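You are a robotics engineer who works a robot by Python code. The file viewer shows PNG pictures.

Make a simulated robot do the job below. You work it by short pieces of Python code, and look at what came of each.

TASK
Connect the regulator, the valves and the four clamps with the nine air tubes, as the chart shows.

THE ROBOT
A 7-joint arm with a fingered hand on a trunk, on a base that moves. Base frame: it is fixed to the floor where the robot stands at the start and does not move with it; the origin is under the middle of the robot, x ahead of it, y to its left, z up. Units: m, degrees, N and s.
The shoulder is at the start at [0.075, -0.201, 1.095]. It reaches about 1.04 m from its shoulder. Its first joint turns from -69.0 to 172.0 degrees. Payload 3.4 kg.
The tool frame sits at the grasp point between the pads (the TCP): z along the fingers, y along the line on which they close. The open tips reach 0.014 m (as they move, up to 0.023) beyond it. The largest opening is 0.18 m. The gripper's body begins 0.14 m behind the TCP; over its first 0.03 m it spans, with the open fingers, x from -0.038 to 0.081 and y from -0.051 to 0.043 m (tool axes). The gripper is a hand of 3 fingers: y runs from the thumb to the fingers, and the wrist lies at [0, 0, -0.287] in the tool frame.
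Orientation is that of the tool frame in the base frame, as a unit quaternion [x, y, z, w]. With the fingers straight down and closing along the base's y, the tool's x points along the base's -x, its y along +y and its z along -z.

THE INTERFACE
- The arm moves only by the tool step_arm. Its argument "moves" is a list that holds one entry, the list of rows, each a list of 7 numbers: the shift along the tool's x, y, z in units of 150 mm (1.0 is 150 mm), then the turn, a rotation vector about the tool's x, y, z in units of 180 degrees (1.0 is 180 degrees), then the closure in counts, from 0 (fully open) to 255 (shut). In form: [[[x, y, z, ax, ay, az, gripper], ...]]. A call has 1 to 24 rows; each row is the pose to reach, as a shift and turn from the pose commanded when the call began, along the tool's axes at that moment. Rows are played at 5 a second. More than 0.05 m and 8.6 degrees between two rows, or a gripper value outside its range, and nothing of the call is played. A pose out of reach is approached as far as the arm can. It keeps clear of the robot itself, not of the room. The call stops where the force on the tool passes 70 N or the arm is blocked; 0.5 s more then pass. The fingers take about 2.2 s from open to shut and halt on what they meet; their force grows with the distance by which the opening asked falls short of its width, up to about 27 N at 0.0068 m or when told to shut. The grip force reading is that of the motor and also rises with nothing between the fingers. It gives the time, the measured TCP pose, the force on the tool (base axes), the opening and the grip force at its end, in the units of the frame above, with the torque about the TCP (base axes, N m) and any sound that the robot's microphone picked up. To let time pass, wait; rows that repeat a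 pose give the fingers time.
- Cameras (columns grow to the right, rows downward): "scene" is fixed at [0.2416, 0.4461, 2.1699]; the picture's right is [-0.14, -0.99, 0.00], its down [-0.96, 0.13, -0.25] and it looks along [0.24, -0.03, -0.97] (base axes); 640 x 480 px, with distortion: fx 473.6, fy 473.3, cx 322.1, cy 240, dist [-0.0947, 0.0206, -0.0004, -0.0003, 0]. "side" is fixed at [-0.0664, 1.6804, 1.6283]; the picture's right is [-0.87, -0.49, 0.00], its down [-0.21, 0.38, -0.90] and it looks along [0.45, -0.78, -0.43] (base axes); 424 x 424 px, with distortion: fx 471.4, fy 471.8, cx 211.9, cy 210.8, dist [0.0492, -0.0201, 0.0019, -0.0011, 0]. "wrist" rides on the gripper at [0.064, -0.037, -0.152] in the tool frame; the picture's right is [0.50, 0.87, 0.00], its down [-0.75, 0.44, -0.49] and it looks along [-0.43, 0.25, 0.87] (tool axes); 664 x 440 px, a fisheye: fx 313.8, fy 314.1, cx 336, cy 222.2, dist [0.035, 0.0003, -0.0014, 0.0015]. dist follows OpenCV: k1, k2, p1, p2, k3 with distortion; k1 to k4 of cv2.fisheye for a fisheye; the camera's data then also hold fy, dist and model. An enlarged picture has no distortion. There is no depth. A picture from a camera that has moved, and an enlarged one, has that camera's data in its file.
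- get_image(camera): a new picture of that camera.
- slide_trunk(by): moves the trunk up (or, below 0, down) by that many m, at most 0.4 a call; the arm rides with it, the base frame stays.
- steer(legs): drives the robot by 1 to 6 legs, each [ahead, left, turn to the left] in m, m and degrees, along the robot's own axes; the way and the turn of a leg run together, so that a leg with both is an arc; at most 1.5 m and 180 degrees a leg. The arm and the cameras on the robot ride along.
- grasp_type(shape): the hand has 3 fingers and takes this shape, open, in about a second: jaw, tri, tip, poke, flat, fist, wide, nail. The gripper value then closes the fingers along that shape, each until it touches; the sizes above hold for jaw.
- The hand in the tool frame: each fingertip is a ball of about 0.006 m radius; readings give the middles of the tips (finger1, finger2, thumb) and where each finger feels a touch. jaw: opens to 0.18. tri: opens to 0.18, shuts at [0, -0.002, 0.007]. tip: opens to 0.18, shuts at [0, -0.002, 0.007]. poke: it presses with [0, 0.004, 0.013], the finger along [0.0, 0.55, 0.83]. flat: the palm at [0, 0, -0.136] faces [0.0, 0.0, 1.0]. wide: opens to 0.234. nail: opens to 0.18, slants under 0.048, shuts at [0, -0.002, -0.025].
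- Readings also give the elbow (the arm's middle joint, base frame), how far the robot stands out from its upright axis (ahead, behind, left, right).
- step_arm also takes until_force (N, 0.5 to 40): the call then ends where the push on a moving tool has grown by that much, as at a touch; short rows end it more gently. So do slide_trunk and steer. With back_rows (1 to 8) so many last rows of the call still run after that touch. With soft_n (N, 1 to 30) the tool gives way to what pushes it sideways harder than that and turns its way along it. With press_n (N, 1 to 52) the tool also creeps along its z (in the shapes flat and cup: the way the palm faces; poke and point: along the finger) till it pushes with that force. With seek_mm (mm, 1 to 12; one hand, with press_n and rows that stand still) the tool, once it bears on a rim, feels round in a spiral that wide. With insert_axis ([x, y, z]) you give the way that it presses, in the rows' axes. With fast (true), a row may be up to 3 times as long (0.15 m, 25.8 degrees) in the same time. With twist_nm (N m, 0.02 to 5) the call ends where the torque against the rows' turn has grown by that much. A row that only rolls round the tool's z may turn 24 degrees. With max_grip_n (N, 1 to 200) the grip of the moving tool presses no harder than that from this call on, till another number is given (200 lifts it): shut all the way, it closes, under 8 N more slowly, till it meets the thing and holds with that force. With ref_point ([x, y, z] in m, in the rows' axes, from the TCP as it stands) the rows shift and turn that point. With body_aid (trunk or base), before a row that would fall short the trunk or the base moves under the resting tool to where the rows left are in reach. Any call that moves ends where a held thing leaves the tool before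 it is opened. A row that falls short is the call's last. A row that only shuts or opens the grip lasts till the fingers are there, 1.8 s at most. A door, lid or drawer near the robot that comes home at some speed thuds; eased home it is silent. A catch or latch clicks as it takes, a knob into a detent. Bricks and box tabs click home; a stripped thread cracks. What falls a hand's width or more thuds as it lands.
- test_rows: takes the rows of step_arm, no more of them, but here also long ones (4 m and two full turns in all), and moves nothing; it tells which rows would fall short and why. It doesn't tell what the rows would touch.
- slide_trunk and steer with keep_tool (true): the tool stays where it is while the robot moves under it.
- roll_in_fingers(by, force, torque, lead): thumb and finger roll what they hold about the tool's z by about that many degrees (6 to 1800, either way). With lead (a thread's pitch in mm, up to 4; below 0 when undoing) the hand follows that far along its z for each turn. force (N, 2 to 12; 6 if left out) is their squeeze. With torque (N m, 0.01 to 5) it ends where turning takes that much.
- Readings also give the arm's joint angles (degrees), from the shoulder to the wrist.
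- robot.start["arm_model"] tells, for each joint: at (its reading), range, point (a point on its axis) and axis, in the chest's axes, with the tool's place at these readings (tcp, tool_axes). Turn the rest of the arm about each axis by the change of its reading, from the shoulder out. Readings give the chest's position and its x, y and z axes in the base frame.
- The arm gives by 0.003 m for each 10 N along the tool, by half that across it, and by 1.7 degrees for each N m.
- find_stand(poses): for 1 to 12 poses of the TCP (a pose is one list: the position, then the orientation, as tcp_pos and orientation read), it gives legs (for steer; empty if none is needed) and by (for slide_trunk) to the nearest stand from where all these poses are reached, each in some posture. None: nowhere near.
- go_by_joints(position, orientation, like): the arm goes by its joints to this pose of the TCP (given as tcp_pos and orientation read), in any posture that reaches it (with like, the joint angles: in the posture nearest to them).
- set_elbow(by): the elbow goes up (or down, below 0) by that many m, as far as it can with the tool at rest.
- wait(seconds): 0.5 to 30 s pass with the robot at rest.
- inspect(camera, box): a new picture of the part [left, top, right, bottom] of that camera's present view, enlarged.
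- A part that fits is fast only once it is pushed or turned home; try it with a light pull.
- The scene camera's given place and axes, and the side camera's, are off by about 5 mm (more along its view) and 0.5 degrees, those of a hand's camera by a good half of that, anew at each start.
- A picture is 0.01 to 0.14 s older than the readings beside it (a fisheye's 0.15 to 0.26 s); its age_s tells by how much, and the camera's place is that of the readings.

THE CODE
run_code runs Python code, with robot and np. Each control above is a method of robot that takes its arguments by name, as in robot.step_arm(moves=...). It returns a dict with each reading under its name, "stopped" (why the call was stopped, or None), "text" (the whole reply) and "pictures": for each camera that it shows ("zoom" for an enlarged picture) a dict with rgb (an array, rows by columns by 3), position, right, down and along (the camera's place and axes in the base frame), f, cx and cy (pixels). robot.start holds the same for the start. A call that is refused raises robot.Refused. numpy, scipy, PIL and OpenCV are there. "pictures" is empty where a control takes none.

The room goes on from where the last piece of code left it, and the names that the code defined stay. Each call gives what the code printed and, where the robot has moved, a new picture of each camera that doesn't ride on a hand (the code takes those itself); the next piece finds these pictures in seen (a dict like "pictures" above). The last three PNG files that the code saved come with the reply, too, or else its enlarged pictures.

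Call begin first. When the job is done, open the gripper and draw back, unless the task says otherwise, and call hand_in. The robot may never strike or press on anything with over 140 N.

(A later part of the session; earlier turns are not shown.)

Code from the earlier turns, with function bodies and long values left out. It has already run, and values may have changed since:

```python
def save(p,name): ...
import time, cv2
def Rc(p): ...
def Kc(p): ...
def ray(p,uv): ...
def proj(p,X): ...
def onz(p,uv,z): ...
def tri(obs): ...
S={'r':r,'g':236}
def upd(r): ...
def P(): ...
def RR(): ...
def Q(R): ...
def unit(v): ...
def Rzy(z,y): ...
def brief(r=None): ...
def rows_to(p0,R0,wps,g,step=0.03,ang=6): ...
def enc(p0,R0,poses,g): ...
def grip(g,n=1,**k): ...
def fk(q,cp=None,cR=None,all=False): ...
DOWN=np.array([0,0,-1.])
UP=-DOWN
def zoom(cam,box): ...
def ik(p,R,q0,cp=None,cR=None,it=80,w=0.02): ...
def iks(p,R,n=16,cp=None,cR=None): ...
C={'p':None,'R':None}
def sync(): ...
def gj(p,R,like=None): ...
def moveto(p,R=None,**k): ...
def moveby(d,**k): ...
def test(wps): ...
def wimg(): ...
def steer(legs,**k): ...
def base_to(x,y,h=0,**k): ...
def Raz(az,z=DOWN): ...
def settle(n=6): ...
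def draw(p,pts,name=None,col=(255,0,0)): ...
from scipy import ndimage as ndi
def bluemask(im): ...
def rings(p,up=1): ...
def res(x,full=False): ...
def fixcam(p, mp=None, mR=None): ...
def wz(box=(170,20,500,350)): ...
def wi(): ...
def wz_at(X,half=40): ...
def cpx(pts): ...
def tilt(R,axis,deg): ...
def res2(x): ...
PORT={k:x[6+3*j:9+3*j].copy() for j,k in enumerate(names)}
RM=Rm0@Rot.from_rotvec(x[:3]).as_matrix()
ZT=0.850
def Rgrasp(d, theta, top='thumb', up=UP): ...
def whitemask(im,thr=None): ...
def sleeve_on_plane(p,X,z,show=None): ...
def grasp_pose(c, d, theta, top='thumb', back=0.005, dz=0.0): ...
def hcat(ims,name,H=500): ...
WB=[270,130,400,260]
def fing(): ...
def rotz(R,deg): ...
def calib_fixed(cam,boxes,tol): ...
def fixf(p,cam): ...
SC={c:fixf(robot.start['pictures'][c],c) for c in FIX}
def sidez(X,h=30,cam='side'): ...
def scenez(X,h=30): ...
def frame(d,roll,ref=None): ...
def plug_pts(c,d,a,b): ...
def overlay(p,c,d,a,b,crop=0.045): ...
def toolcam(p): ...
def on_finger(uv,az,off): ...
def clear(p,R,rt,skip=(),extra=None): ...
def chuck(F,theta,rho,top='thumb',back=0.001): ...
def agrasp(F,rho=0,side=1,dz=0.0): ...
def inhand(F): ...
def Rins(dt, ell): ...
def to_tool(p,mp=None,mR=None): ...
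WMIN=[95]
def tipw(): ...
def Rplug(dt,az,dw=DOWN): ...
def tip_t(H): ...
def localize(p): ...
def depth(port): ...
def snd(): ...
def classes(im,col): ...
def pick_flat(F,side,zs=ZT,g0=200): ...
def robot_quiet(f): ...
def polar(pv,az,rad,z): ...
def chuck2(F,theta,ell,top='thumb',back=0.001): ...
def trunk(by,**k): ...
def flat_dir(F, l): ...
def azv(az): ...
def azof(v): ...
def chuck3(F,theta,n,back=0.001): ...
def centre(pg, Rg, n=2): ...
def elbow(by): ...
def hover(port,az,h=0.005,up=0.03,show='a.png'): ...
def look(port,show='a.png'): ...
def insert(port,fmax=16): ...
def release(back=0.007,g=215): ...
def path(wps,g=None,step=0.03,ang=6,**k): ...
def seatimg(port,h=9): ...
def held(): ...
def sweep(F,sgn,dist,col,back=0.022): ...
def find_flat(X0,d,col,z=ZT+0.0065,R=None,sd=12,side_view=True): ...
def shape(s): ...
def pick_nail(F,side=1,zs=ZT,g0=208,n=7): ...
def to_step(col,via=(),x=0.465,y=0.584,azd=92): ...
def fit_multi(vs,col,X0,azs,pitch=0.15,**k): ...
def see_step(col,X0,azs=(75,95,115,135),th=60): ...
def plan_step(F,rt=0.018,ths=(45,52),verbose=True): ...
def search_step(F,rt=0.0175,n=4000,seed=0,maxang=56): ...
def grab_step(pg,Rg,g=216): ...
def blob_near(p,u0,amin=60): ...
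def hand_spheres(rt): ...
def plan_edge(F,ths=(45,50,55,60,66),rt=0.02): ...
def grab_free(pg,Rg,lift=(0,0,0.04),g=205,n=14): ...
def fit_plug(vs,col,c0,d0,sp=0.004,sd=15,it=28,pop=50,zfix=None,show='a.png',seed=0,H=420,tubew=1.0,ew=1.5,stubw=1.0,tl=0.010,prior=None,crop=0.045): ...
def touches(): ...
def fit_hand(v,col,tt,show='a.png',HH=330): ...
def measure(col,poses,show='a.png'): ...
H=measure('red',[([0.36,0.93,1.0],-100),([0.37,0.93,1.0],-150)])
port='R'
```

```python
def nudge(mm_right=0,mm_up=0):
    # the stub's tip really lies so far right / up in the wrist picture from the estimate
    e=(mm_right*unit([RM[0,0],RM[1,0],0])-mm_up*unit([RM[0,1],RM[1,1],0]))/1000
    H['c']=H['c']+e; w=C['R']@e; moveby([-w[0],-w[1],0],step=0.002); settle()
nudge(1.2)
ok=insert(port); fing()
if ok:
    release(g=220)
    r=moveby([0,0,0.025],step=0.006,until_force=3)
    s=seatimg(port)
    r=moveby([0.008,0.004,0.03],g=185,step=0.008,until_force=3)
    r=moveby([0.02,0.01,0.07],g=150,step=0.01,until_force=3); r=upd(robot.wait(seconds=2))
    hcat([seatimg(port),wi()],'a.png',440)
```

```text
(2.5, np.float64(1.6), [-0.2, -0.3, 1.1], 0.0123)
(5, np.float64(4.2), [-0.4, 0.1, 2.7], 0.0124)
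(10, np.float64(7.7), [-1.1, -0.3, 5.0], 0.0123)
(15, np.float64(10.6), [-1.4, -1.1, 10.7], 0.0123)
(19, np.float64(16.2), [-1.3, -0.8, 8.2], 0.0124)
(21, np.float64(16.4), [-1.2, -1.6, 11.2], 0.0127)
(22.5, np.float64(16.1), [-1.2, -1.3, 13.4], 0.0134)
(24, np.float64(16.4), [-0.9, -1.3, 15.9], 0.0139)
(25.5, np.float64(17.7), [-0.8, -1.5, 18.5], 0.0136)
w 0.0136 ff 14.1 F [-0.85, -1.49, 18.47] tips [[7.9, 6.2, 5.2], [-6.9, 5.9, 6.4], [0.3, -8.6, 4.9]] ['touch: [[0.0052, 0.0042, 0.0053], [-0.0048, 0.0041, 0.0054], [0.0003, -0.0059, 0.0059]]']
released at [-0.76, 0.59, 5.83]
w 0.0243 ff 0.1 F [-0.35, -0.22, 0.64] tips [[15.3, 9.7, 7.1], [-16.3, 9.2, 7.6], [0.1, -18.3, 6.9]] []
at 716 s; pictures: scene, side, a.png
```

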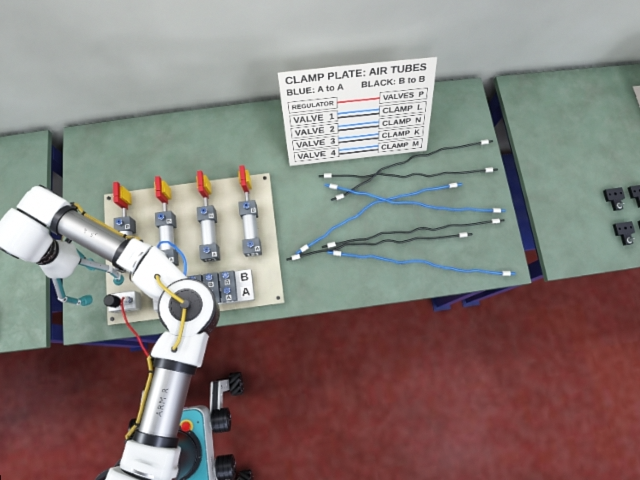

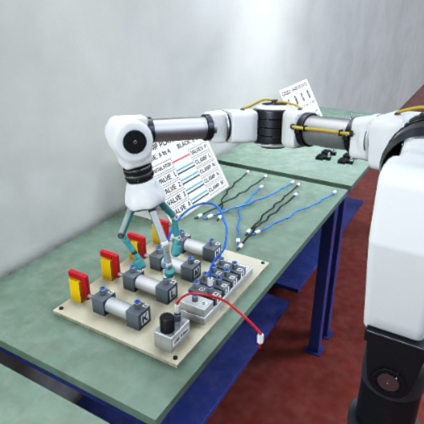

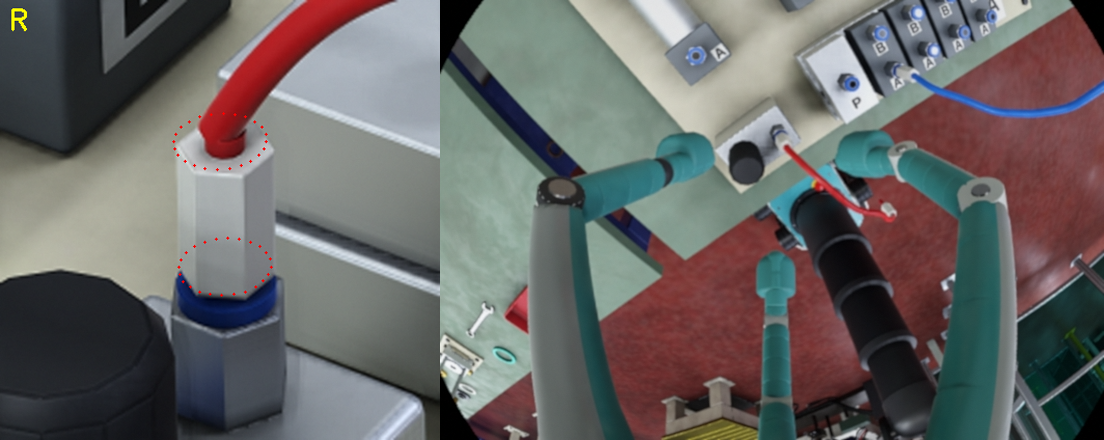

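```python
r=moveto([0.42,0.93,1.10],Raz(-180),step=0.02,g=120)
r=base_to(-0.2,1.0); settle(12); sync()
X0,e=tri([(SC['side'],(261,340)),(SC['scene'],(156,368))]);print(X0,e)
R2=tilt(Raz(25),np.cross(UP,azv(25)),-15)
print(test([([0.22,0.86,1.08],Raz(-240)),([0.22,0.85,1.06],Raz(60)),(X0+[-0.04,-0.02,0.09],R2)]))
r=path([([0.22,0.86,1.08],Raz(-240)),([0.22,0.85,1.06],Raz(60))],step=0.02,ang=7); settle(); brief()
def find_hang(col,X0,d0=DOWN,sd=12,scene=True):
    WMIN[0]=70 if col!='black' else 80
    w=wz_at(X0,45); s=sidez(X0,25)
    X1,e=tri([(w,blob_near(w,proj(w,X0))),(s,blob_near(s,proj(s,X0)))]); print(X1,e)
    if max(e)>0.004: hcat([w,s],'a.png',440); return None
    G=fit_plug([wz_at(X1,30),sidez(X1,14)]+([scenez(X1,14)] if scene else []),col,X1,d0,sp=0.002,sd=sd,H=330,tl=0.006);print(G); return G
F=find_hang('red',X0,scene=False)
```

```text
[0.2667 0.8773 0.8864] [0.0023126252983026096, 0.002312625298302587]
would fall short: row 2, 3 (row 2: joint 6, 7 at its end (1 is at the shoulder); short by 0.001 m and 4.0 degrees; another posture of the arm reaches the last pose; with body_aid the robot looks for a place from which the rows are in reach)
fingertips at the last pose, as now bent (base frame): [[0.234, 0.911, 0.976], [0.273, 0.828, 0.976], [0.182, 0.836, 0.955]]
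SHORT [ 0.0026 -0.0005 -0.0012] 4.583678670875662
t 724.9 pos [0.2226, 0.8495, 1.0588] q [0.22, 0.975, 0.003, -0.001] F [-0.6, -0.1, -0.4]  w 0.0943 ff 0.0 J [53.5, 41.1, -46.7, 114.3, -109.5, 115.3, 173.1] stop None
    ['out of reach, approached as far as the arm can: row 18 (row 18: joint 6, 7 at its end (1 is at the shoulder); short by 0.001 m and 4.0 degrees)']
t 725.4 pos [0.2225, 0.8498, 1.059] q [0.219, 0.976, 0.002, 0.0] F [-0.2, 1.0, 0.1] [-0.16, 0.17, -0.08] w 0.0943 ff 0.0 J [53.6, 41.1, -46.8, 114.3, -109.5, 115.3, 173.1] stop None
[0.2688 0.8704 0.8832] [0.00026504456718201677, 0.00026504456718211316]
{'c': array([0.2691, 0.8706, 0.885 ]), 'd': array([-0.0301,  0.0181, -0.9994]), 'a': array([ 0.9916,  0.1262, -0.0276]), 'b': array([ 0.1256, -0.9918, -0.0218]), 's': 608}
at 725 s; pictures: scene, side, a.png
```

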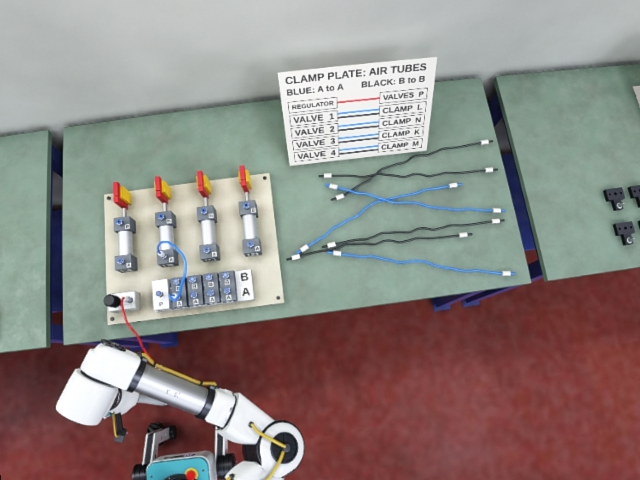

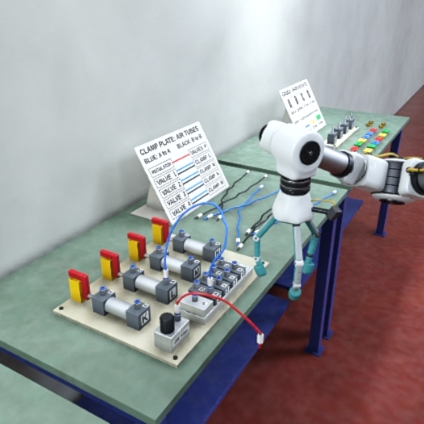

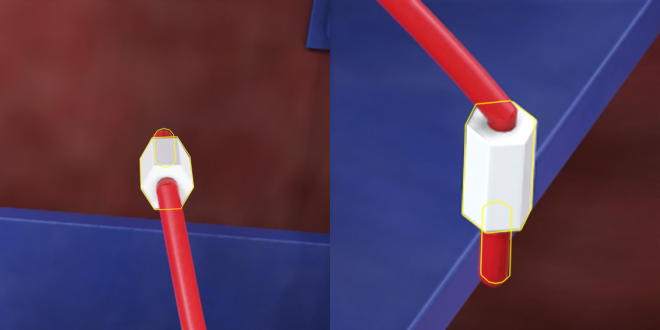

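```python
def grasp_vert(F,az,back=0.001,snap=True):
    # hand along the plug, tool y toward azimuth az (snapped so that the tips meet flats)
    n=flat_dir(F,-azv(az)) if snap else -azv(az); R=Rzy(F['d'],-n); return F['c']-back*F['d']-0.007*R[:,2],R
pg,Rg=grasp_vert(F,130); print(azof(Rg[:,1]),clear(pg,Rg,0.025))
r=moveto([0.25,0.865,1.0],Raz(127),step=0.02,g=150); brief()
grab_free(pg,Rg,lift=(0,0,0.04),g=195)
```

```text
127.2 (0.0727, 'table', 31)
t 728.0 pos [0.2499, 0.8659, 1.0022] q [-0.317, 0.948, 0.0, -0.001] F [-0.8, 0.1, 0.5]  w 0.073 ff 0.1 J [62.2, 42.9, -65.7, 107.3, -108.3, 100.2, 110.9] stop None
w 0.0284 ff 0.1 F [-0.11, -0.18, -0.1] tips [[17.3, 10.0, 7.2], [-16.2, 9.7, 6.9], [-0.2, -20.4, 7.0]] []
off [1.3643 0.3668 2.0935]
w 0.0085 ff 10.4 F [-0.15, 0.04, -0.22] tips [[9.2, 6.6, 6.7], [-8.7, 5.7, 7.6], [-0.1, -9.2, 6.8]] ['touch: [[0.0064, 0.0041, 0.0076], [-0.006, 0.0046, 0.0069], [0.0003, -0.004, 0.0071]]']
w 0.0086 ff 10.7 F [-0.35, -0.06, 0.23] tips [[9.2, 6.6, 6.7], [-8.7, 5.7, 7.6], [-0.1, -9.2, 6.8]] ['touch: [[0.0062, 0.0034, 0.0065], [-0.0056, 0.0039, 0.0071], [0.0008, -0.0045, 0.0073]]']
at 741 s; pictures: scene, side, a.png
```

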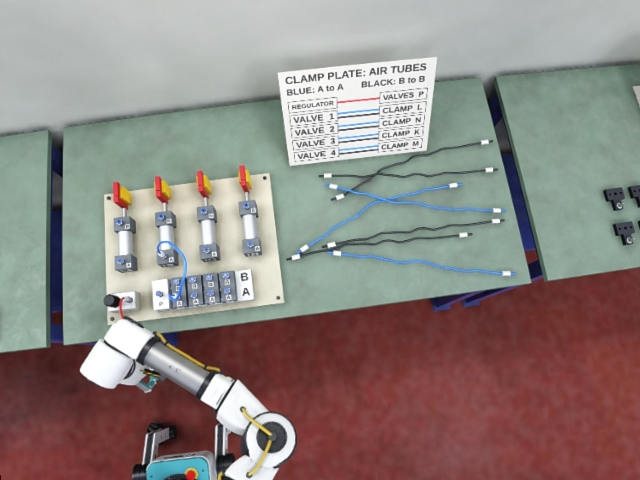

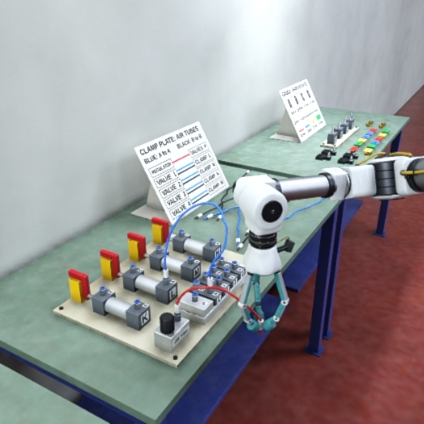

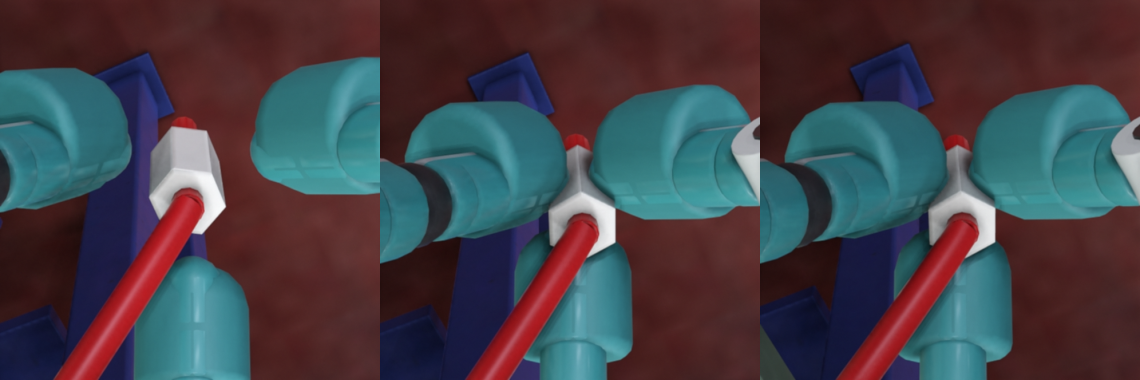

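```python
r=moveto([0.31,0.87,0.99],Raz(150),step=0.012,ang=5); fing()
r=base_to(-0.05,1.0,keep_tool=True); settle(10); sync(); fing()
H=measure('red',[([0.34,0.87,0.99],-145),([0.35,0.87,0.99],-100)],show='b.png')
port='P'
a,b=hover(port,-120)
```

```text
w 0.0089 ff 10.4 F [-0.2, -1.6, 0.0] tips [[9.2, 6.6, 6.7], [-9.9, 4.8, 5.6], [-0.1, -9.2, 6.8]] ['touch: [[0.0051, 0.0046, 0.0068], [-0.0057, 0.0028, 0.0065], [0.0004, -0.0044, 0.0074]]']
w 0.009 ff 12.3 F [-0.32, -0.13, 0.06] tips [[9.2, 6.6, 6.7], [-9.1, 5.1, 6.1], [-0.1, -9.2, 6.8]] ['touch: [[0.0061, 0.0039, 0.0072], [-0.0061, 0.004, 0.0064], [0.0001, -0.0039, 0.0066]]']
c [-0.7806  1.5754  8.2967] d [-0.0186 -0.0246  0.9995] tilt 2 tip [-1.2819  0.91   35.2839] contacts [-1.      1.2     6.0833]
w 0.0095 ff 11.6 F [-0.07, 0.03, -0.23] tips [[8.3, 6.0, 6.0], [-10.4, 6.2, 5.4], [0.4, -7.7, 5.2]] ['touch: [[0.0051, 0.0039, 0.0068], [-0.0065, 0.0041, 0.0059], [-0.0008, -0.004, 0.0056]]']
clear (0.0257, 'f1B', 1)
seen 5 offset [ 1.7849 -0.1066 -1.4896] [ 0.8188 -0.0344 -1.5526]
w 0.0095 ff 12.6 F [0.15, 0.03, 0.16] tips [[8.3, 6.0, 6.0], [-10.4, 6.2, 5.4], [0.4, -7.7, 5.2]] ['touch: [[0.0046, 0.0043, 0.0073], [-0.0067, 0.003, 0.0065], [0.0, -0.004, 0.0057]]']
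at 758 s; pictures: scene, side, b.png, a.png
```

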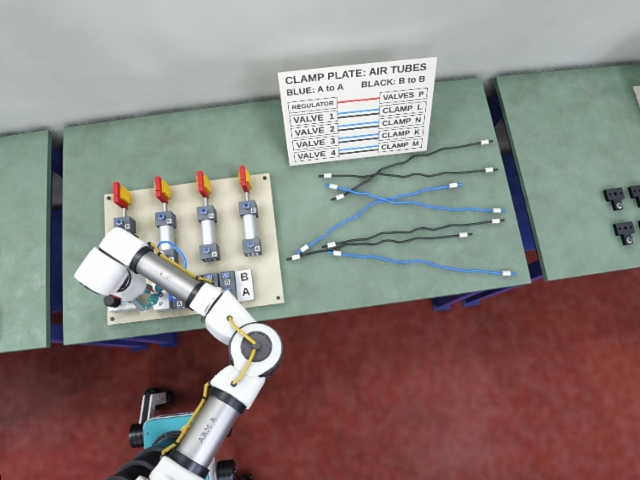

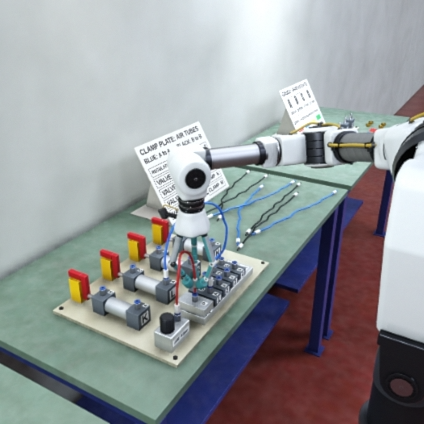

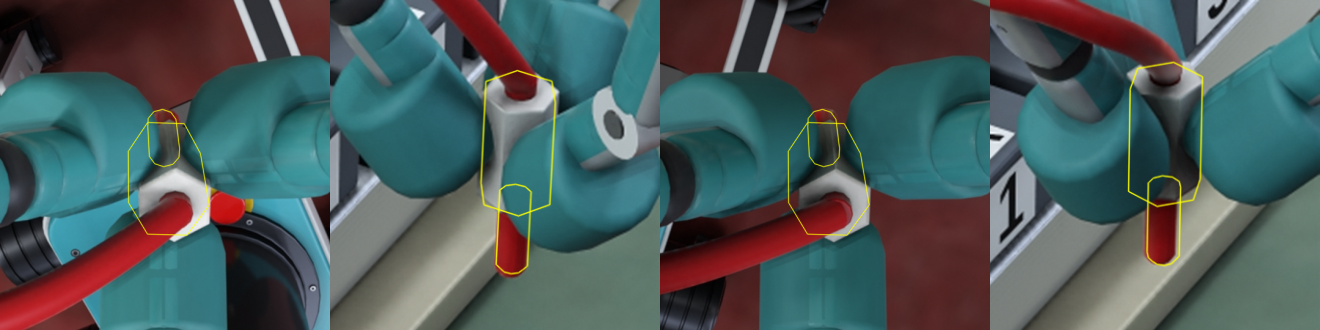

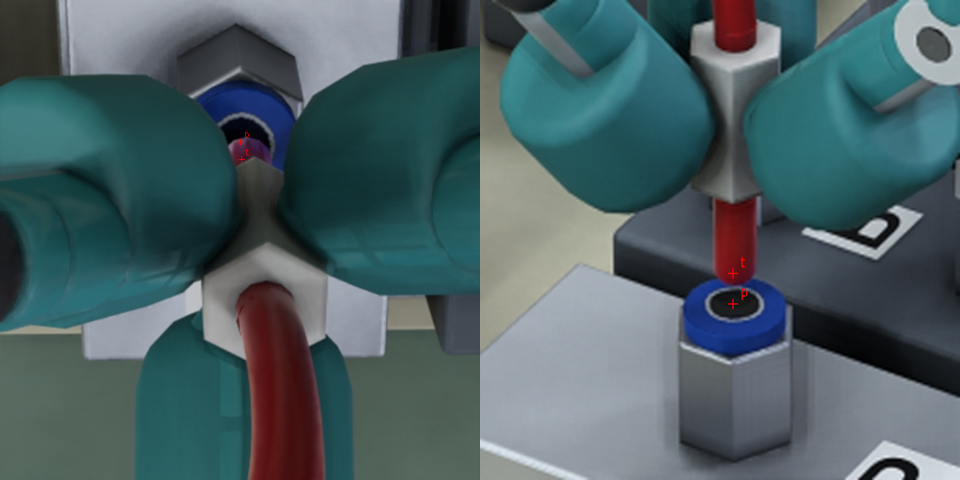

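```python
def finish(port,ret,g1=190,g2=170):
    ok=insert(port)
    if not ok: fing(); look(port); return False
    release(g=218)
    moveby([0,0,0.025],step=0.006,until_force=3)
    for i,v in enumerate(ret):
        r=moveby(v,g=g1 if i==0 else g2,step=0.008,until_force=2.5)
        if r['stopped']: break
    upd(robot.wait(seconds=1.5))
    hcat([seatimg(port),wi()],'a.png',424); return True
finish(port,[[0,0,0.04],[-0.03,0,0.06],[-0.06,0,0.06]])
```

```text
(2.5, np.float64(2.3), [0.5, 0.1, 0.8], 0.0095)
(5, np.float64(4.9), [0.0, -0.1, 3.2], 0.0095)
(10, np.float64(8.4), [-0.1, -0.1, 5.3], 0.0095)
(15, np.float64(10.0), [-0.6, -0.6, 10.4], 0.0097)
(19, np.float64(16.0), [0.1, -0.0, 8.0], 0.0098)
(21, np.float64(16.1), [0.1, -0.2, 10.6], 0.01)
(22.5, np.float64(16.5), [-0.1, -0.4, 12.4], 0.0103)
(24, np.float64(16.3), [-0.4, 0.2, 14.6], 0.0104)
(25.5, np.float64(16.2), [0.0, -0.1, 17.7], 0.0113)
released at [-0.29, 0.5, 5.78]
w 0.0256 ff 0.0 F [0.01, -0.16, 0.61] tips [[15.5, 10.4, 7.3], [-17.5, 10.0, 8.3], [-0.5, -18.4, 6.4]] []
at 790 s; pictures: scene, side, a.png
```

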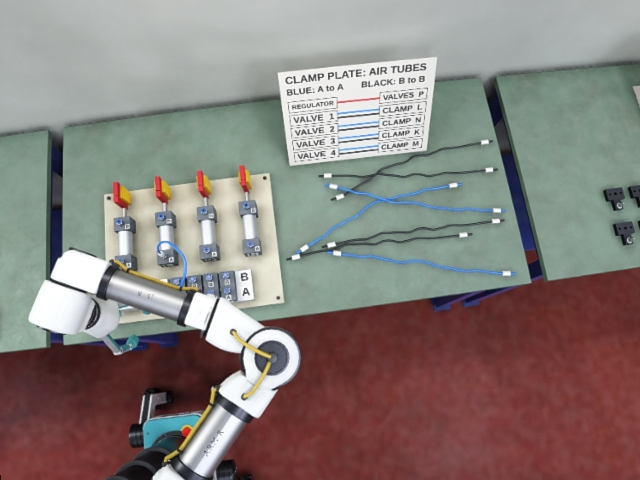

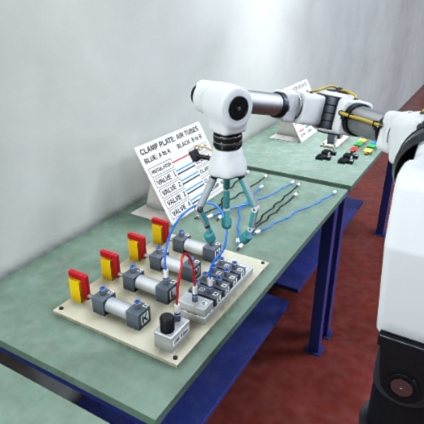

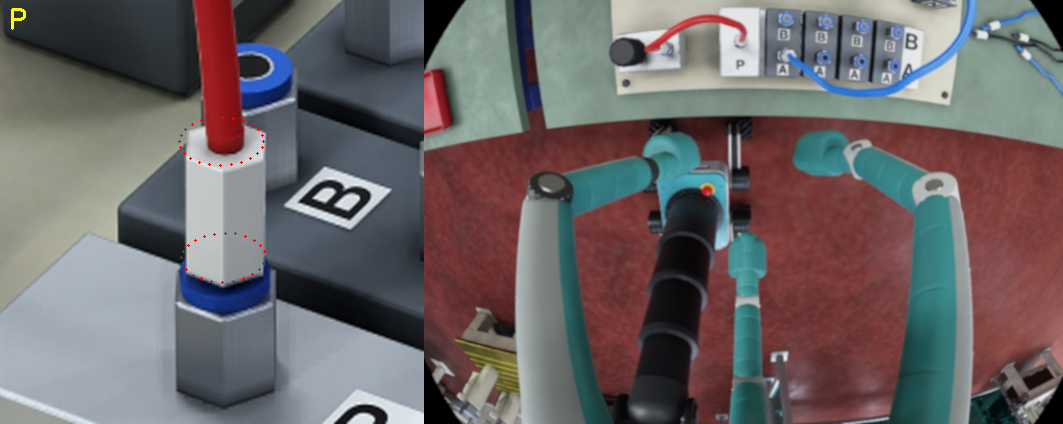

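```python
r=moveto([0.29,0.80,1.14],Raz(-140),step=0.02)
r=base_to(-0.05,0.62); settle(10); sync()
r=moveto([0.33,0.25,1.10],Raz(-160),step=0.025); settle()
def carve(cols=('blue','black','red'),box=([0.30,0.45,0.93],[0.80,1.05,1.2]),st=0.004):
    a=fixf(zoom('scene',[60,150,310,338]),'scene'); b=fixf(zoom('side',[70,150,290,370]),'side')
    g=np.mgrid[box[0][0]:box[1][0]:st,box[0][1]:box[1][1]:st,box[0][2]:box[1][2]:st].reshape(3,-1).T; out={}
    for col in cols:
        keep=np.ones(len(g),bool)
        for p in (a,b):
            T=classes(p['rgb'],col)[1]; u=np.round(proj(p,g)).astype(int); ok=(u[:,0]>=0)&(u[:,1]>=0)&(u[:,0]<T.shape[1])&(u[:,1]<T.shape[0])
            k=np.zeros(len(g),bool); k[ok]=T[u[ok,1],u[ok,0]]; keep&=k
        out[col]=g[keep]
    return out,a,b
cv_,a,b=carve(('blue',)); X=cv_['blue']
for z in np.arange(0.96,1.16,0.02):
    m=X[np.abs(X[:,2]-z)<0.005]
    if len(m): print(round(z,2),np.unique(np.round(m[:,:2]/0.015)*0.015,axis=0).round(3).tolist())
hcat([a,b],'a.png',480)
```

```text
0.96 [[0.435, 0.795], [0.435, 0.81], [0.45, 0.78], [0.45, 0.795], [0.45, 0.81], [0.465, 0.78], [0.48, 0.645], [0.48, 0.66], [0.48, 0.69], [0.48, 0.705], [0.495, 0.66], [0.57, 0.825], [0.585, 0.795]]
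0.98 [[0.435, 0.645], [0.435, 0.66], [0.435, 0.735], [0.435, 0.78], [0.435, 0.795], [0.45, 0.645], [0.45, 0.66], [0.45, 0.735], [0.45, 0.765], [0.45, 0.78], [0.45, 0.795], [0.48, 0.645], [0.48, 0.66], [0.57, 0.825], [0.585, 0.795], [0.585, 0.81]]
1.0 [[0.42, 0.78], [0.435, 0.645], [0.435, 0.69], [0.435, 0.735], [0.435, 0.765], [0.435, 0.78], [0.435, 0.795], [0.45, 0.765], [0.45, 0.795], [0.465, 0.69], [0.48, 0.645], [0.48, 0.66], [0.51, 0.45], [0.54, 0.57], [0.57, 0.81], [0.57, 0.825], [0.585, 0.795], [0.585, 0.81], [0.645, 0.57], [0.645, 0.585], [0.66, 0.57], [0.66, 0.585]]
1.02 [[0.42, 0.675], [0.42, 0.69], [0.42, 0.765], [0.42, 0.78], [0.435, 0.675], [0.435, 0.735], [0.435, 0.765], [0.435, 0.78], [0.435, 0.795], [0.465, 0.675], [0.465, 0.69], [0.48, 0.645], [0.48, 0.72], [0.48, 0.735], [0.495, 0.45], [0.495, 0.465], [0.51, 0.45], [0.525, 0.57], [0.54, 0.57], [0.54, 0.585], [0.57, 0.78], [0.57, 0.795], [0.57, 0.81], [0.585, 0.795], [0.63, 0.57], [0.645, 0.57], [0.645, 0.585]]
1.04 [[0.42, 0.675], [0.42, 0.69], [0.42, 0.765], [0.42, 0.78], [0.435, 0.675], [0.435, 0.69], [0.435, 0.765], [0.465, 0.675], [0.465, 0.69], [0.465, 0.75], [0.465, 0.765], [0.495, 0.45], [0.495, 0.465], [0.54, 0.675], [0.555, 0.765], [0.57, 0.78], [0.57, 0.795], [0.63, 0.57], [0.63, 0.585], [0.645, 0.57]]
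1.06 [[0.42, 0.675], [0.42, 0.75], [0.42, 0.765], [0.435, 0.675], [0.435, 0.75], [0.465, 0.675], [0.525, 0.885], [0.525, 0.9], [0.54, 0.795], [0.54, 0.885], [0.54, 0.9], [0.555, 0.78], [0.555, 0.795], [0.57, 0.765], [0.57, 0.78], [0.57, 0.795]]
1.08 [[0.42, 0.675], [0.42, 0.705], [0.42, 0.75], [0.42, 0.765], [0.435, 0.735], [0.435, 0.75], [0.45, 0.63], [0.45, 0.645], [0.45, 0.705], [0.45, 0.72], [0.465, 0.63], [0.465, 0.645], [0.465, 0.705], [0.465, 0.72], [0.495, 0.72], [0.495, 0.735], [0.555, 0.765], [0.555, 0.78], [0.555, 0.795]]
1.1 [[0.405, 0.705], [0.42, 0.63], [0.42, 0.705], [0.42, 0.765], [0.435, 0.735], [0.45, 0.66], [0.45, 0.675], [0.45, 0.705], [0.45, 0.72], [0.45, 0.735], [0.465, 0.705], [0.465, 0.72], [0.465, 0.735], [0.525, 0.675], [0.54, 0.735], [0.54, 0.75], [0.54, 0.78], [0.555, 0.75], [0.555, 0.765], [0.615, 0.555], [0.615, 0.57]]
1.12 [[0.405, 0.66], [0.405, 0.675], [0.405, 0.705], [0.42, 0.615], [0.42, 0.63], [0.42, 0.66], [0.42, 0.675], [0.42, 0.705], [0.435, 0.72], [0.435, 0.735], [0.45, 0.735], [0.45, 0.75], [0.465, 0.72], [0.48, 0.72], [0.495, 0.72], [0.51, 0.72], [0.525, 0.735], [0.525, 0.765], [0.525, 0.78]]
1.14 [[0.405, 0.735], [0.405, 0.75], [0.42, 0.75], [0.51, 0.72], [0.51, 0.765], [0.525, 0.72], [0.525, 0.735], [0.6, 0.66], [0.615, 0.66]]
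at 798 s; pictures: scene, side, a.png
```

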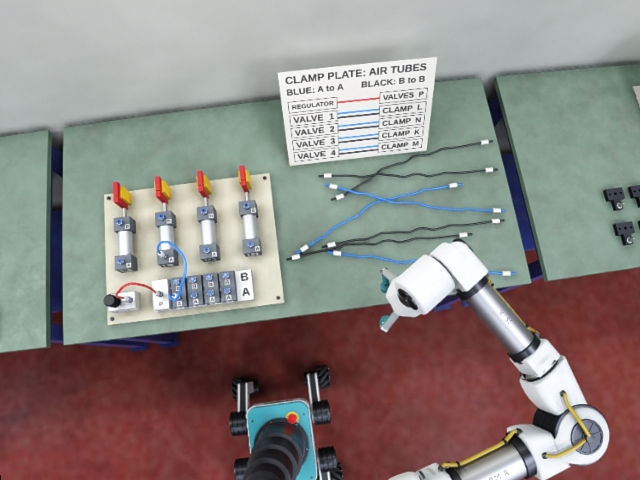

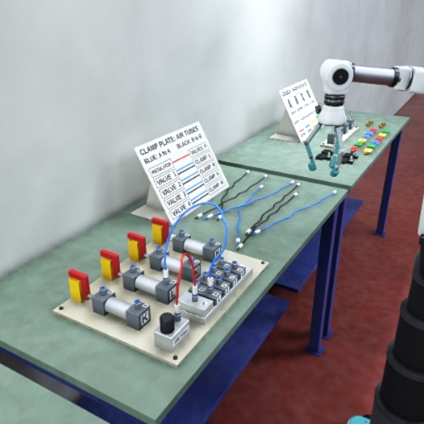

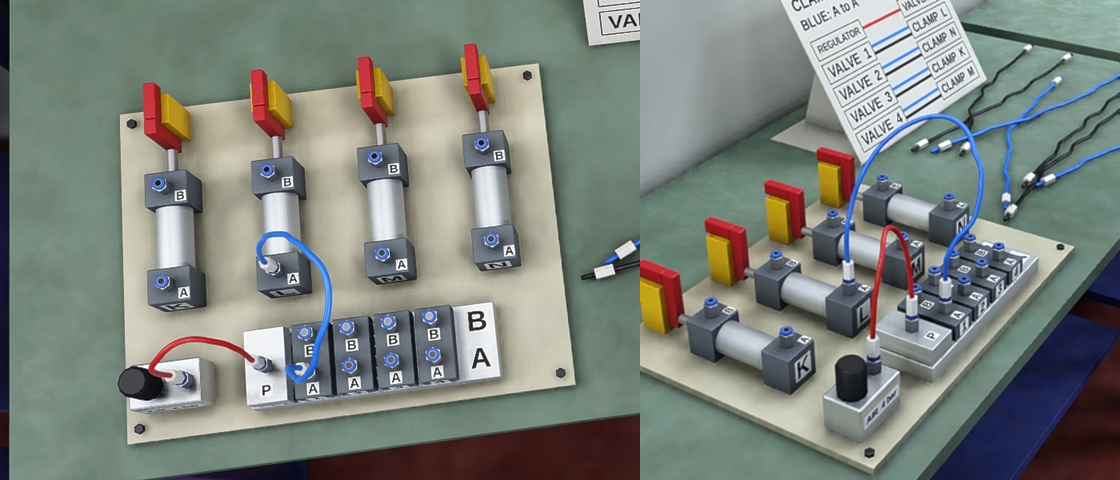

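```python
r=moveto([0.22,0.25,1.12],Raz(-160),step=0.025); settle()
pc=fixf(zoom('scene',[275,125,525,312]),'scene'); save(pc,'a.png')
p2=fixf(zoom('scene',[280,215,360,275]),'scene'); save(p2,'b.png')
```

```text
at 800 s; pictures: scene, side, a.png, b.png
```

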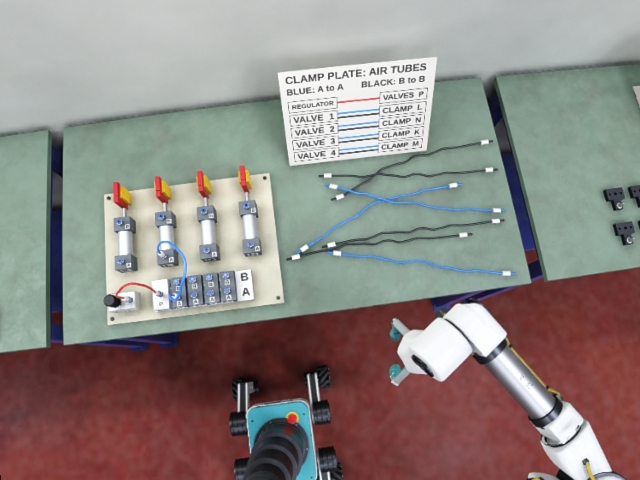

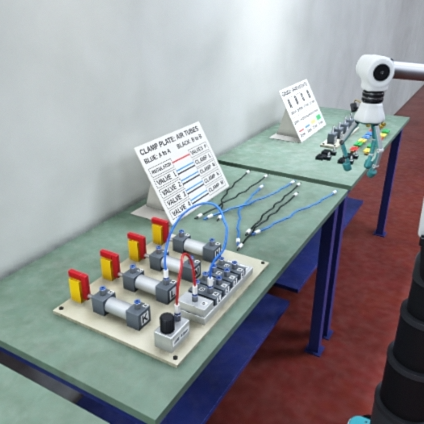

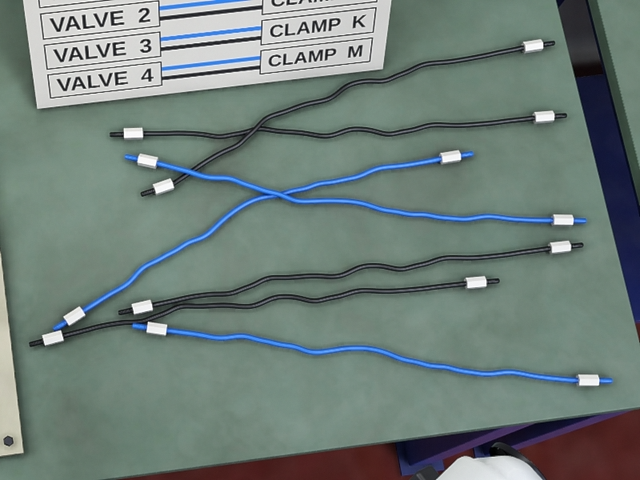

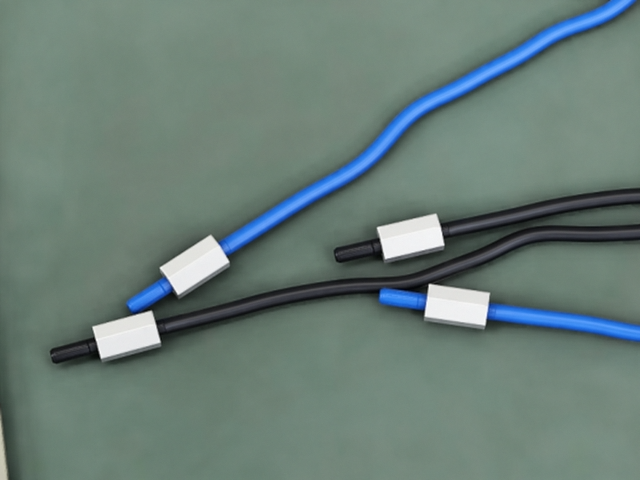

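```python
def sweep2(a,b,R=None):
    R=C['R'] if R is None else R; a=np.r_[a[:2],ZT+0.0155]; b=np.r_[b[:2],ZT+0.0155]
    moveto(a+[0,0,0.08],R,g=245,step=0.025); moveto(a+[0,0,0.02],R,step=0.015); centre(a+[0,0,0.02],R,1)
    moveto(a,step=0.004,until_force=2.5); moveto(b,step=0.004,until_force=4)
    moveto(C['p']+0.005*unit(a-b)+[0,0,0.03],step=0.008)
r=moveto([0.45,0.35,1.0],Raz(-160),step=0.025)
sweep2(onz(p2,(278,257),0.853),onz(p2,(225,160),0.853),Raz(-160))
X0=onz(p2,(126,335),0.856)
F=find_flat(X0,azv(98),'black',side_view=False,z=ZT+0.0062)
```

```text
STOP stopped in row 6: the force on the tool changed by as much as was asked; the commanded pos [0.5451 0.4099 0.8682] [0.2, -0.4, 1.4]
STOP stopped in row 10: the force on the tool changed by as much as was asked; the commanded po [0.5754 0.4194 0.8688] [-0.4, -0.9, 5.0]
{'c': array([0.5238, 0.4672, 0.8562]), 'd': array([-0.1219,  0.9925,  0.    ]), 'a': array([-0.4649, -0.0571,  0.8835]), 'b': array([0.8769, 0.1077, 0.4684]), 's': 379}
at 814 s; pictures: scene, side, a.png
```

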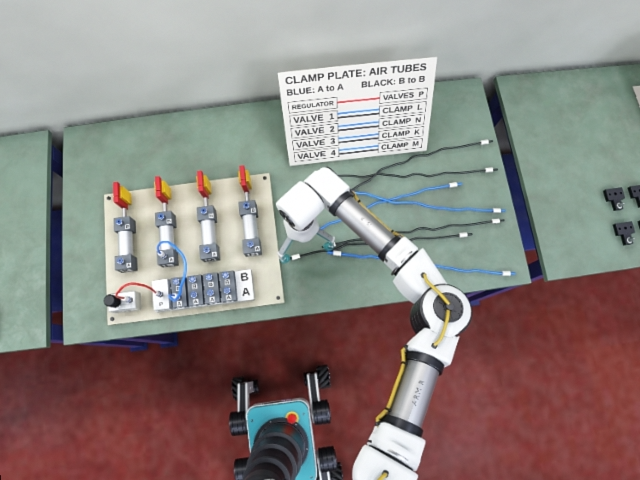

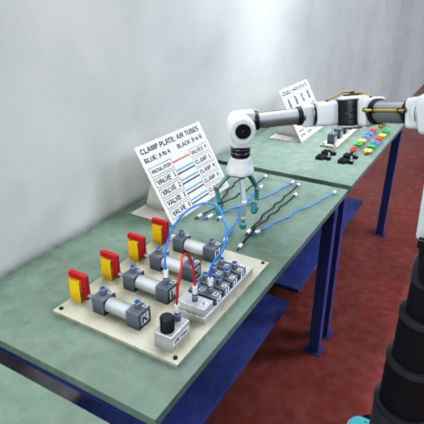

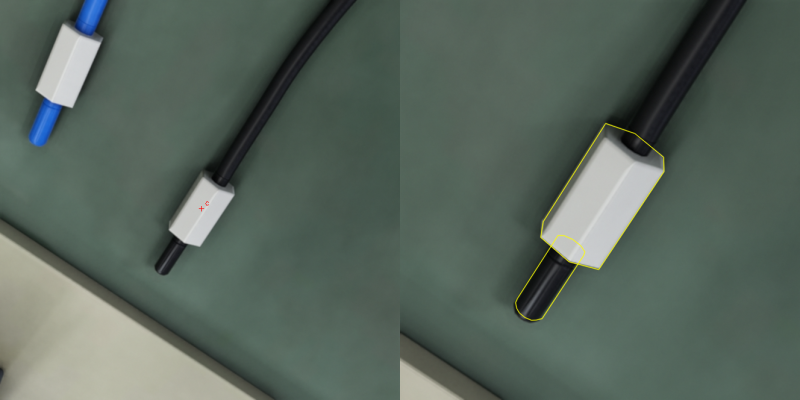

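```python
def to_edge(col,y,azd=178,via=(),x=0.308,side=1):
    o=np.array([0,0,-0.032 if S['r']['shape']=='nail' else 0]); R=Raz(azd+90*side)
    wps=[(np.array(v[:3],float)+o,Raz(v[3]+90*side)) for v in via]+[([x+0.02,y,0.88]+o,R),([x,y,0.868]+o,R)]
    r=path(wps,step=0.012,ang=5); fing()
    if not held(): print('LOST'); return None
    moveby([0,0,-0.006],step=0.003,until_force=2)
    grip(205,2); moveby([0,0,0.06],step=0.01)
    if S['r']['shape']!='jaw':
        moveto([x+0.01,y,0.96],step=0.02); shape('jaw')
    return see_edge(col,[x+0.005,y+0.005,0.84],azd-15)
def see_edge(col,X0,azd):
    X0=np.array(X0,float); WMIN[0]=70 if col!='black' else 80
    moveto(X0+[0.02,-0.01,0.095],Raz(azd+110),g=90,step=0.02); settle(); w1=wz_at(X0,80)
    moveto(X0+[0.03,-0.02,0.085],Rgrasp(azv(azd),25),step=0.02,ang=7); settle(); w2=wz_at(X0,80)
    X1,e=tri([(w,blob_near(w,proj(w,X0),300)) for w in (w1,w2)]); print(X1,e)
    if max(e)>0.003: hcat([w1,w2],'a.png',440); return None
    vs=[w1,wz_at(X1,40),sidez(X1,14)]
    G=fit_multi(vs,col,X1,(azd-35,azd-10,azd+15),pitch=-0.4,H=330,tl=0.006); print(G,azof(G['d'])); return G
r=pick_nail(F)
if held(): F=to_edge('black',0.40,via=[[0.46,0.44,0.895,125],[0.39,0.41,0.89,155]])
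```

```text
touch z 0.8323
w 0.0331 ff 0.0 F [0.2, -0.1, 1.6] tips [[20.5, 10.9, -24.8], [-19.5, 12.3, -24.8], [0.0, -22.9, -24.8]] ['touch: [-, -, [-0.0019, -0.0229, -0.0178]]']
w 0.0169 ff 5.3 F [-0.73, -0.53, 3.8] tips [[9.0, 8.1, -26.4], [-8.7, 7.2, -26.6], [0.4, -15.8, -24.8]] ['touch: [[0.0098, 0.0022, -0.0244], [-0.0093, 0.0027, -0.0238], [0.0003, -0.0106, -0.0225]]']
w 0.0161 ff 4.8 F [0.23, 0.11, -0.01] tips [[8.8, 7.0, -26.1], [-9.6, 7.2, -26.0], [0.3, -13.9, -25.4]] ['touch: [[0.0091, 0.0019, -0.0226], [-0.0091, 0.0019, -0.0225], [-0.0005, -0.0116, -0.023]]']
w 0.0156 ff 4.7 F [0.6, -0.4, -0.6] tips [[9.3, 7.8, -25.8], [-10.0, 7.2, -25.4], [0.3, -13.9, -25.4]] ['touch: [[0.0076, 0.0028, -0.0211], [-0.0089, 0.0019, -0.0218], [-0.0003, -0.0099, -0.023]]']
[0.214  0.4219 0.5294] [0.00019810001490900235, 0.00019810001490899536]
{'c': array([0.2333, 0.4302, 0.6178]), 'd': array([-0.2733,  0.8942,  0.3545]), 'a': array([0.9606, 0.2734, 0.0508]), 'b': array([-0.0515,  0.3544, -0.9337]), 's': 696} 107.0
at 846 s; pictures: scene, side, b.png, a.png
```

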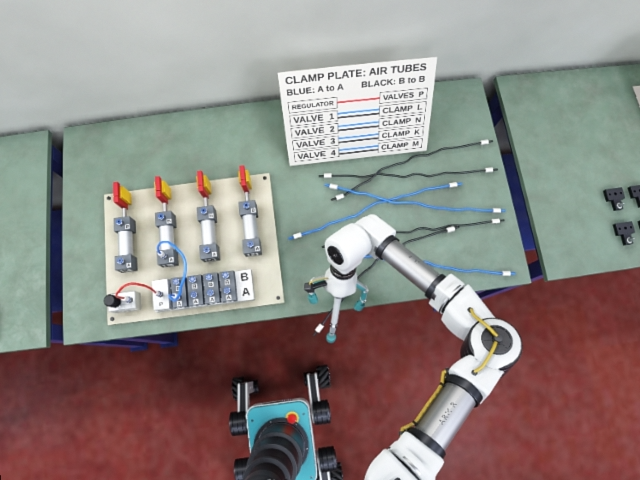

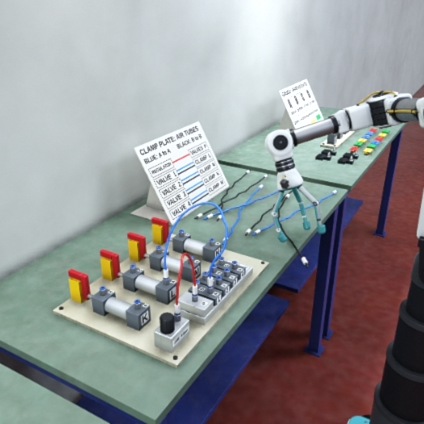

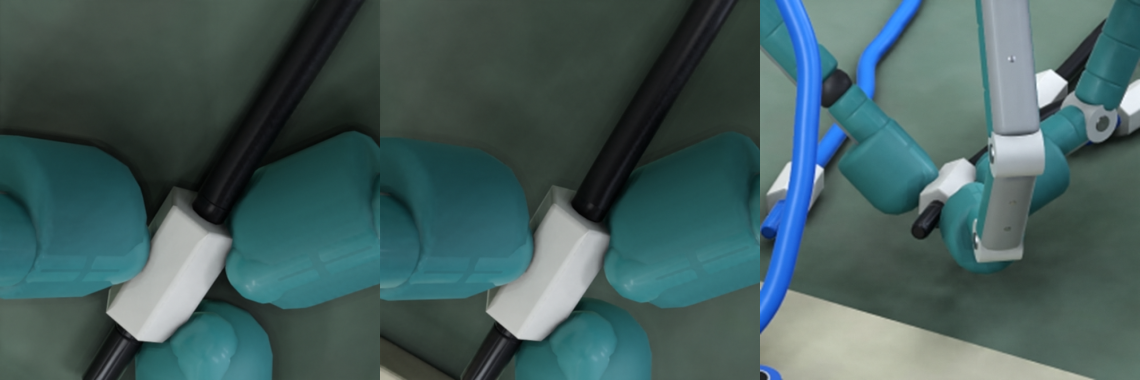

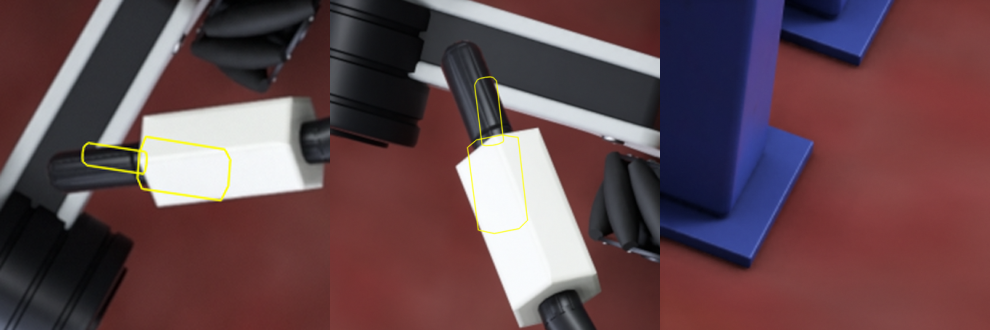

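```python
def blob_bright(p,u0,amin=60,thr=185):
    m=ndi.binary_opening(whitemask(p['rgb'],thr),iterations=3); lab,n=ndi.label(m); best=None
    for i in range(1,n+1):
        y,x=np.nonzero(lab==i)
        if len(x)<amin: continue
        dd=np.hypot(x.mean()-u0[0],y.mean()-u0[1])
        if best is None or dd<best[0]: best=(dd,x.mean(),y.mean())
    return best[1:]
def see_edge(col,X0,azd,move=True):
    X0=np.array(X0,float); WMIN[0]=70 if col!='black' else 80
    if move: moveto(X0+[0.03,-0.02,0.085],Rgrasp(azv(azd),25),g=90,step=0.02,ang=7); settle()
    w=wz_at(X0,80); s=sidez(X0,25)
    X1,e=tri([(p,blob_bright(p,proj(p,X0),200,170)) for p in (w,s)]); print(X1,e)
    if max(e)>0.003 or abs(X1[2]-X0[2])>0.04: hcat([w,s],'a.png',440); return None
    vs=[wz_at(X1,40),sidez(X1,14)]
    G=fit_multi(vs,col,X1,(azd-35,azd-10,azd+15),pitch=-0.4,H=330,tl=0.006); print(G,azof(G['d'])); return G
F=see_edge('black',[0.313,0.42,0.84],163,move=False)
rf=plan_edge(F,ths=(45,50,55))
```

```text
[0.3171 0.4303 0.8479] [0.0001820506042476211, 0.00018205060424735938]
{'c': array([0.3168, 0.4288, 0.8438]), 'd': array([-0.6606,  0.7213, -0.208 ]), 'a': array([-0.3129, -0.0127,  0.9497]), 'b': array([0.6824, 0.6925, 0.2341]), 's': 617} 132.5
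flat at -14
45 [(-74, 0.0088), (-44, 0.0117), (-29, 0.0055), (-14, -0.0025), (1, -0.0091), (16, -0.016), (46, -0.0246)]
50 [(-74, 0.002), (-44, 0.0106), (-29, 0.0034), (-14, -0.0047), (1, -0.0093), (16, -0.0189), (46, -0.0245)]
55 [(-74, -0.0043), (-44, 0.0093), (-29, 0.0013), (-14, -0.0069), (1, -0.0121), (16, -0.0218), (46, -0.0246)]
at 846 s; pictures: a.png
```

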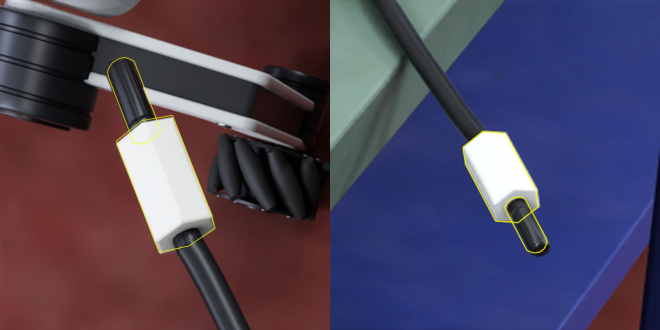

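```python
pg,Rg=chuck(F,49,-29,back=0.001); print(clear(pg,Rg,0.02),Rg[:,2])
ok=grab_free(pg,Rg)
def align(pos,az,n=20):
    ims=[]
    grip(255,4,max_grip_n=n); ims.append(wz(WB))
    moveto(pos,Raz(az),step=0.012,ang=4); fing(); ims.append(wz(WB))
    grip(255,8); grip(255,2,max_grip_n=16); fing(); ims.append(wz(WB))
    hcat(ims,'b.png',330)
if ok: align([0.31,0.47,1.0],-60); brief()
```

```text
(0.0039, 'table', 2) [-0.1834  0.6712 -0.7182]
w 0.028 ff 0.0 F [0.17, -0.47, 0.07] tips [[17.1, 11.1, 7.9], [-16.8, 10.2, 6.8], [-0.4, -20.2, 7.2]] []
off [-0.0121 -0.5842  1.0514]
w 0.0121 ff 13.9 F [-0.1, -0.21, -0.15] tips [[7.9, 4.4, 8.1], [-11.5, 5.2, 5.9], [0.3, -9.1, 5.5]] ['touch: [[0.0047, 0.0043, 0.0055], [-0.0082, 0.0036, 0.0051], [0.0001, -0.0053, 0.0065]]']
w 0.0121 ff 14.1 F [0.07, 0.2, -0.51] tips [[8.6, 5.4, 7.3], [-10.2, 6.9, 6.1], [-0.4, -7.5, 6.2]] ['touch: [[0.0056, 0.0032, 0.0063], [-0.0069, 0.005, 0.0056], [0.0001, -0.0049, 0.007]]']
w 0.012 ff 19.9 F [0.9, 1.1, 0.4] tips [[7.2, 5.8, 7.0], [-9.5, 7.5, 5.7], [-0.5, -7.2, 4.2]] ['touch: [[0.005, 0.0055, 0.0065], [-0.0071, 0.0054, 0.0061], [-0.0007, -0.0044, 0.0064]]']
w 0.0114 ff 16.3 F [0.14, -0.18, -0.13] tips [[6.8, 5.8, 7.6], [-9.5, 5.9, 6.0], [1.0, -8.4, 5.4]] ['touch: [[0.0049, 0.0041, 0.006], [-0.0058, 0.0046, 0.0048], [0.0005, -0.0047, 0.0069]]']
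t 865.8 pos [0.311, 0.469, 0.9989] q [0.966, 0.257, -0.001, 0.001] F [-0.3, -0.5, -0.3] [0.14, -0.18, -0.13] w 0.0114 ff 16.3 J [79.5, 52.3, -88.2, 122.9, -99.3, 88.2, -49.8] stop None
    ['touch: [[0.0049, 0.0041, 0.006], [-0.0058, 0.0046, 0.0048], [0.0005, -0.0047, 0.0069]]']
at 866 s; pictures: scene, side, a.png, b.png
```

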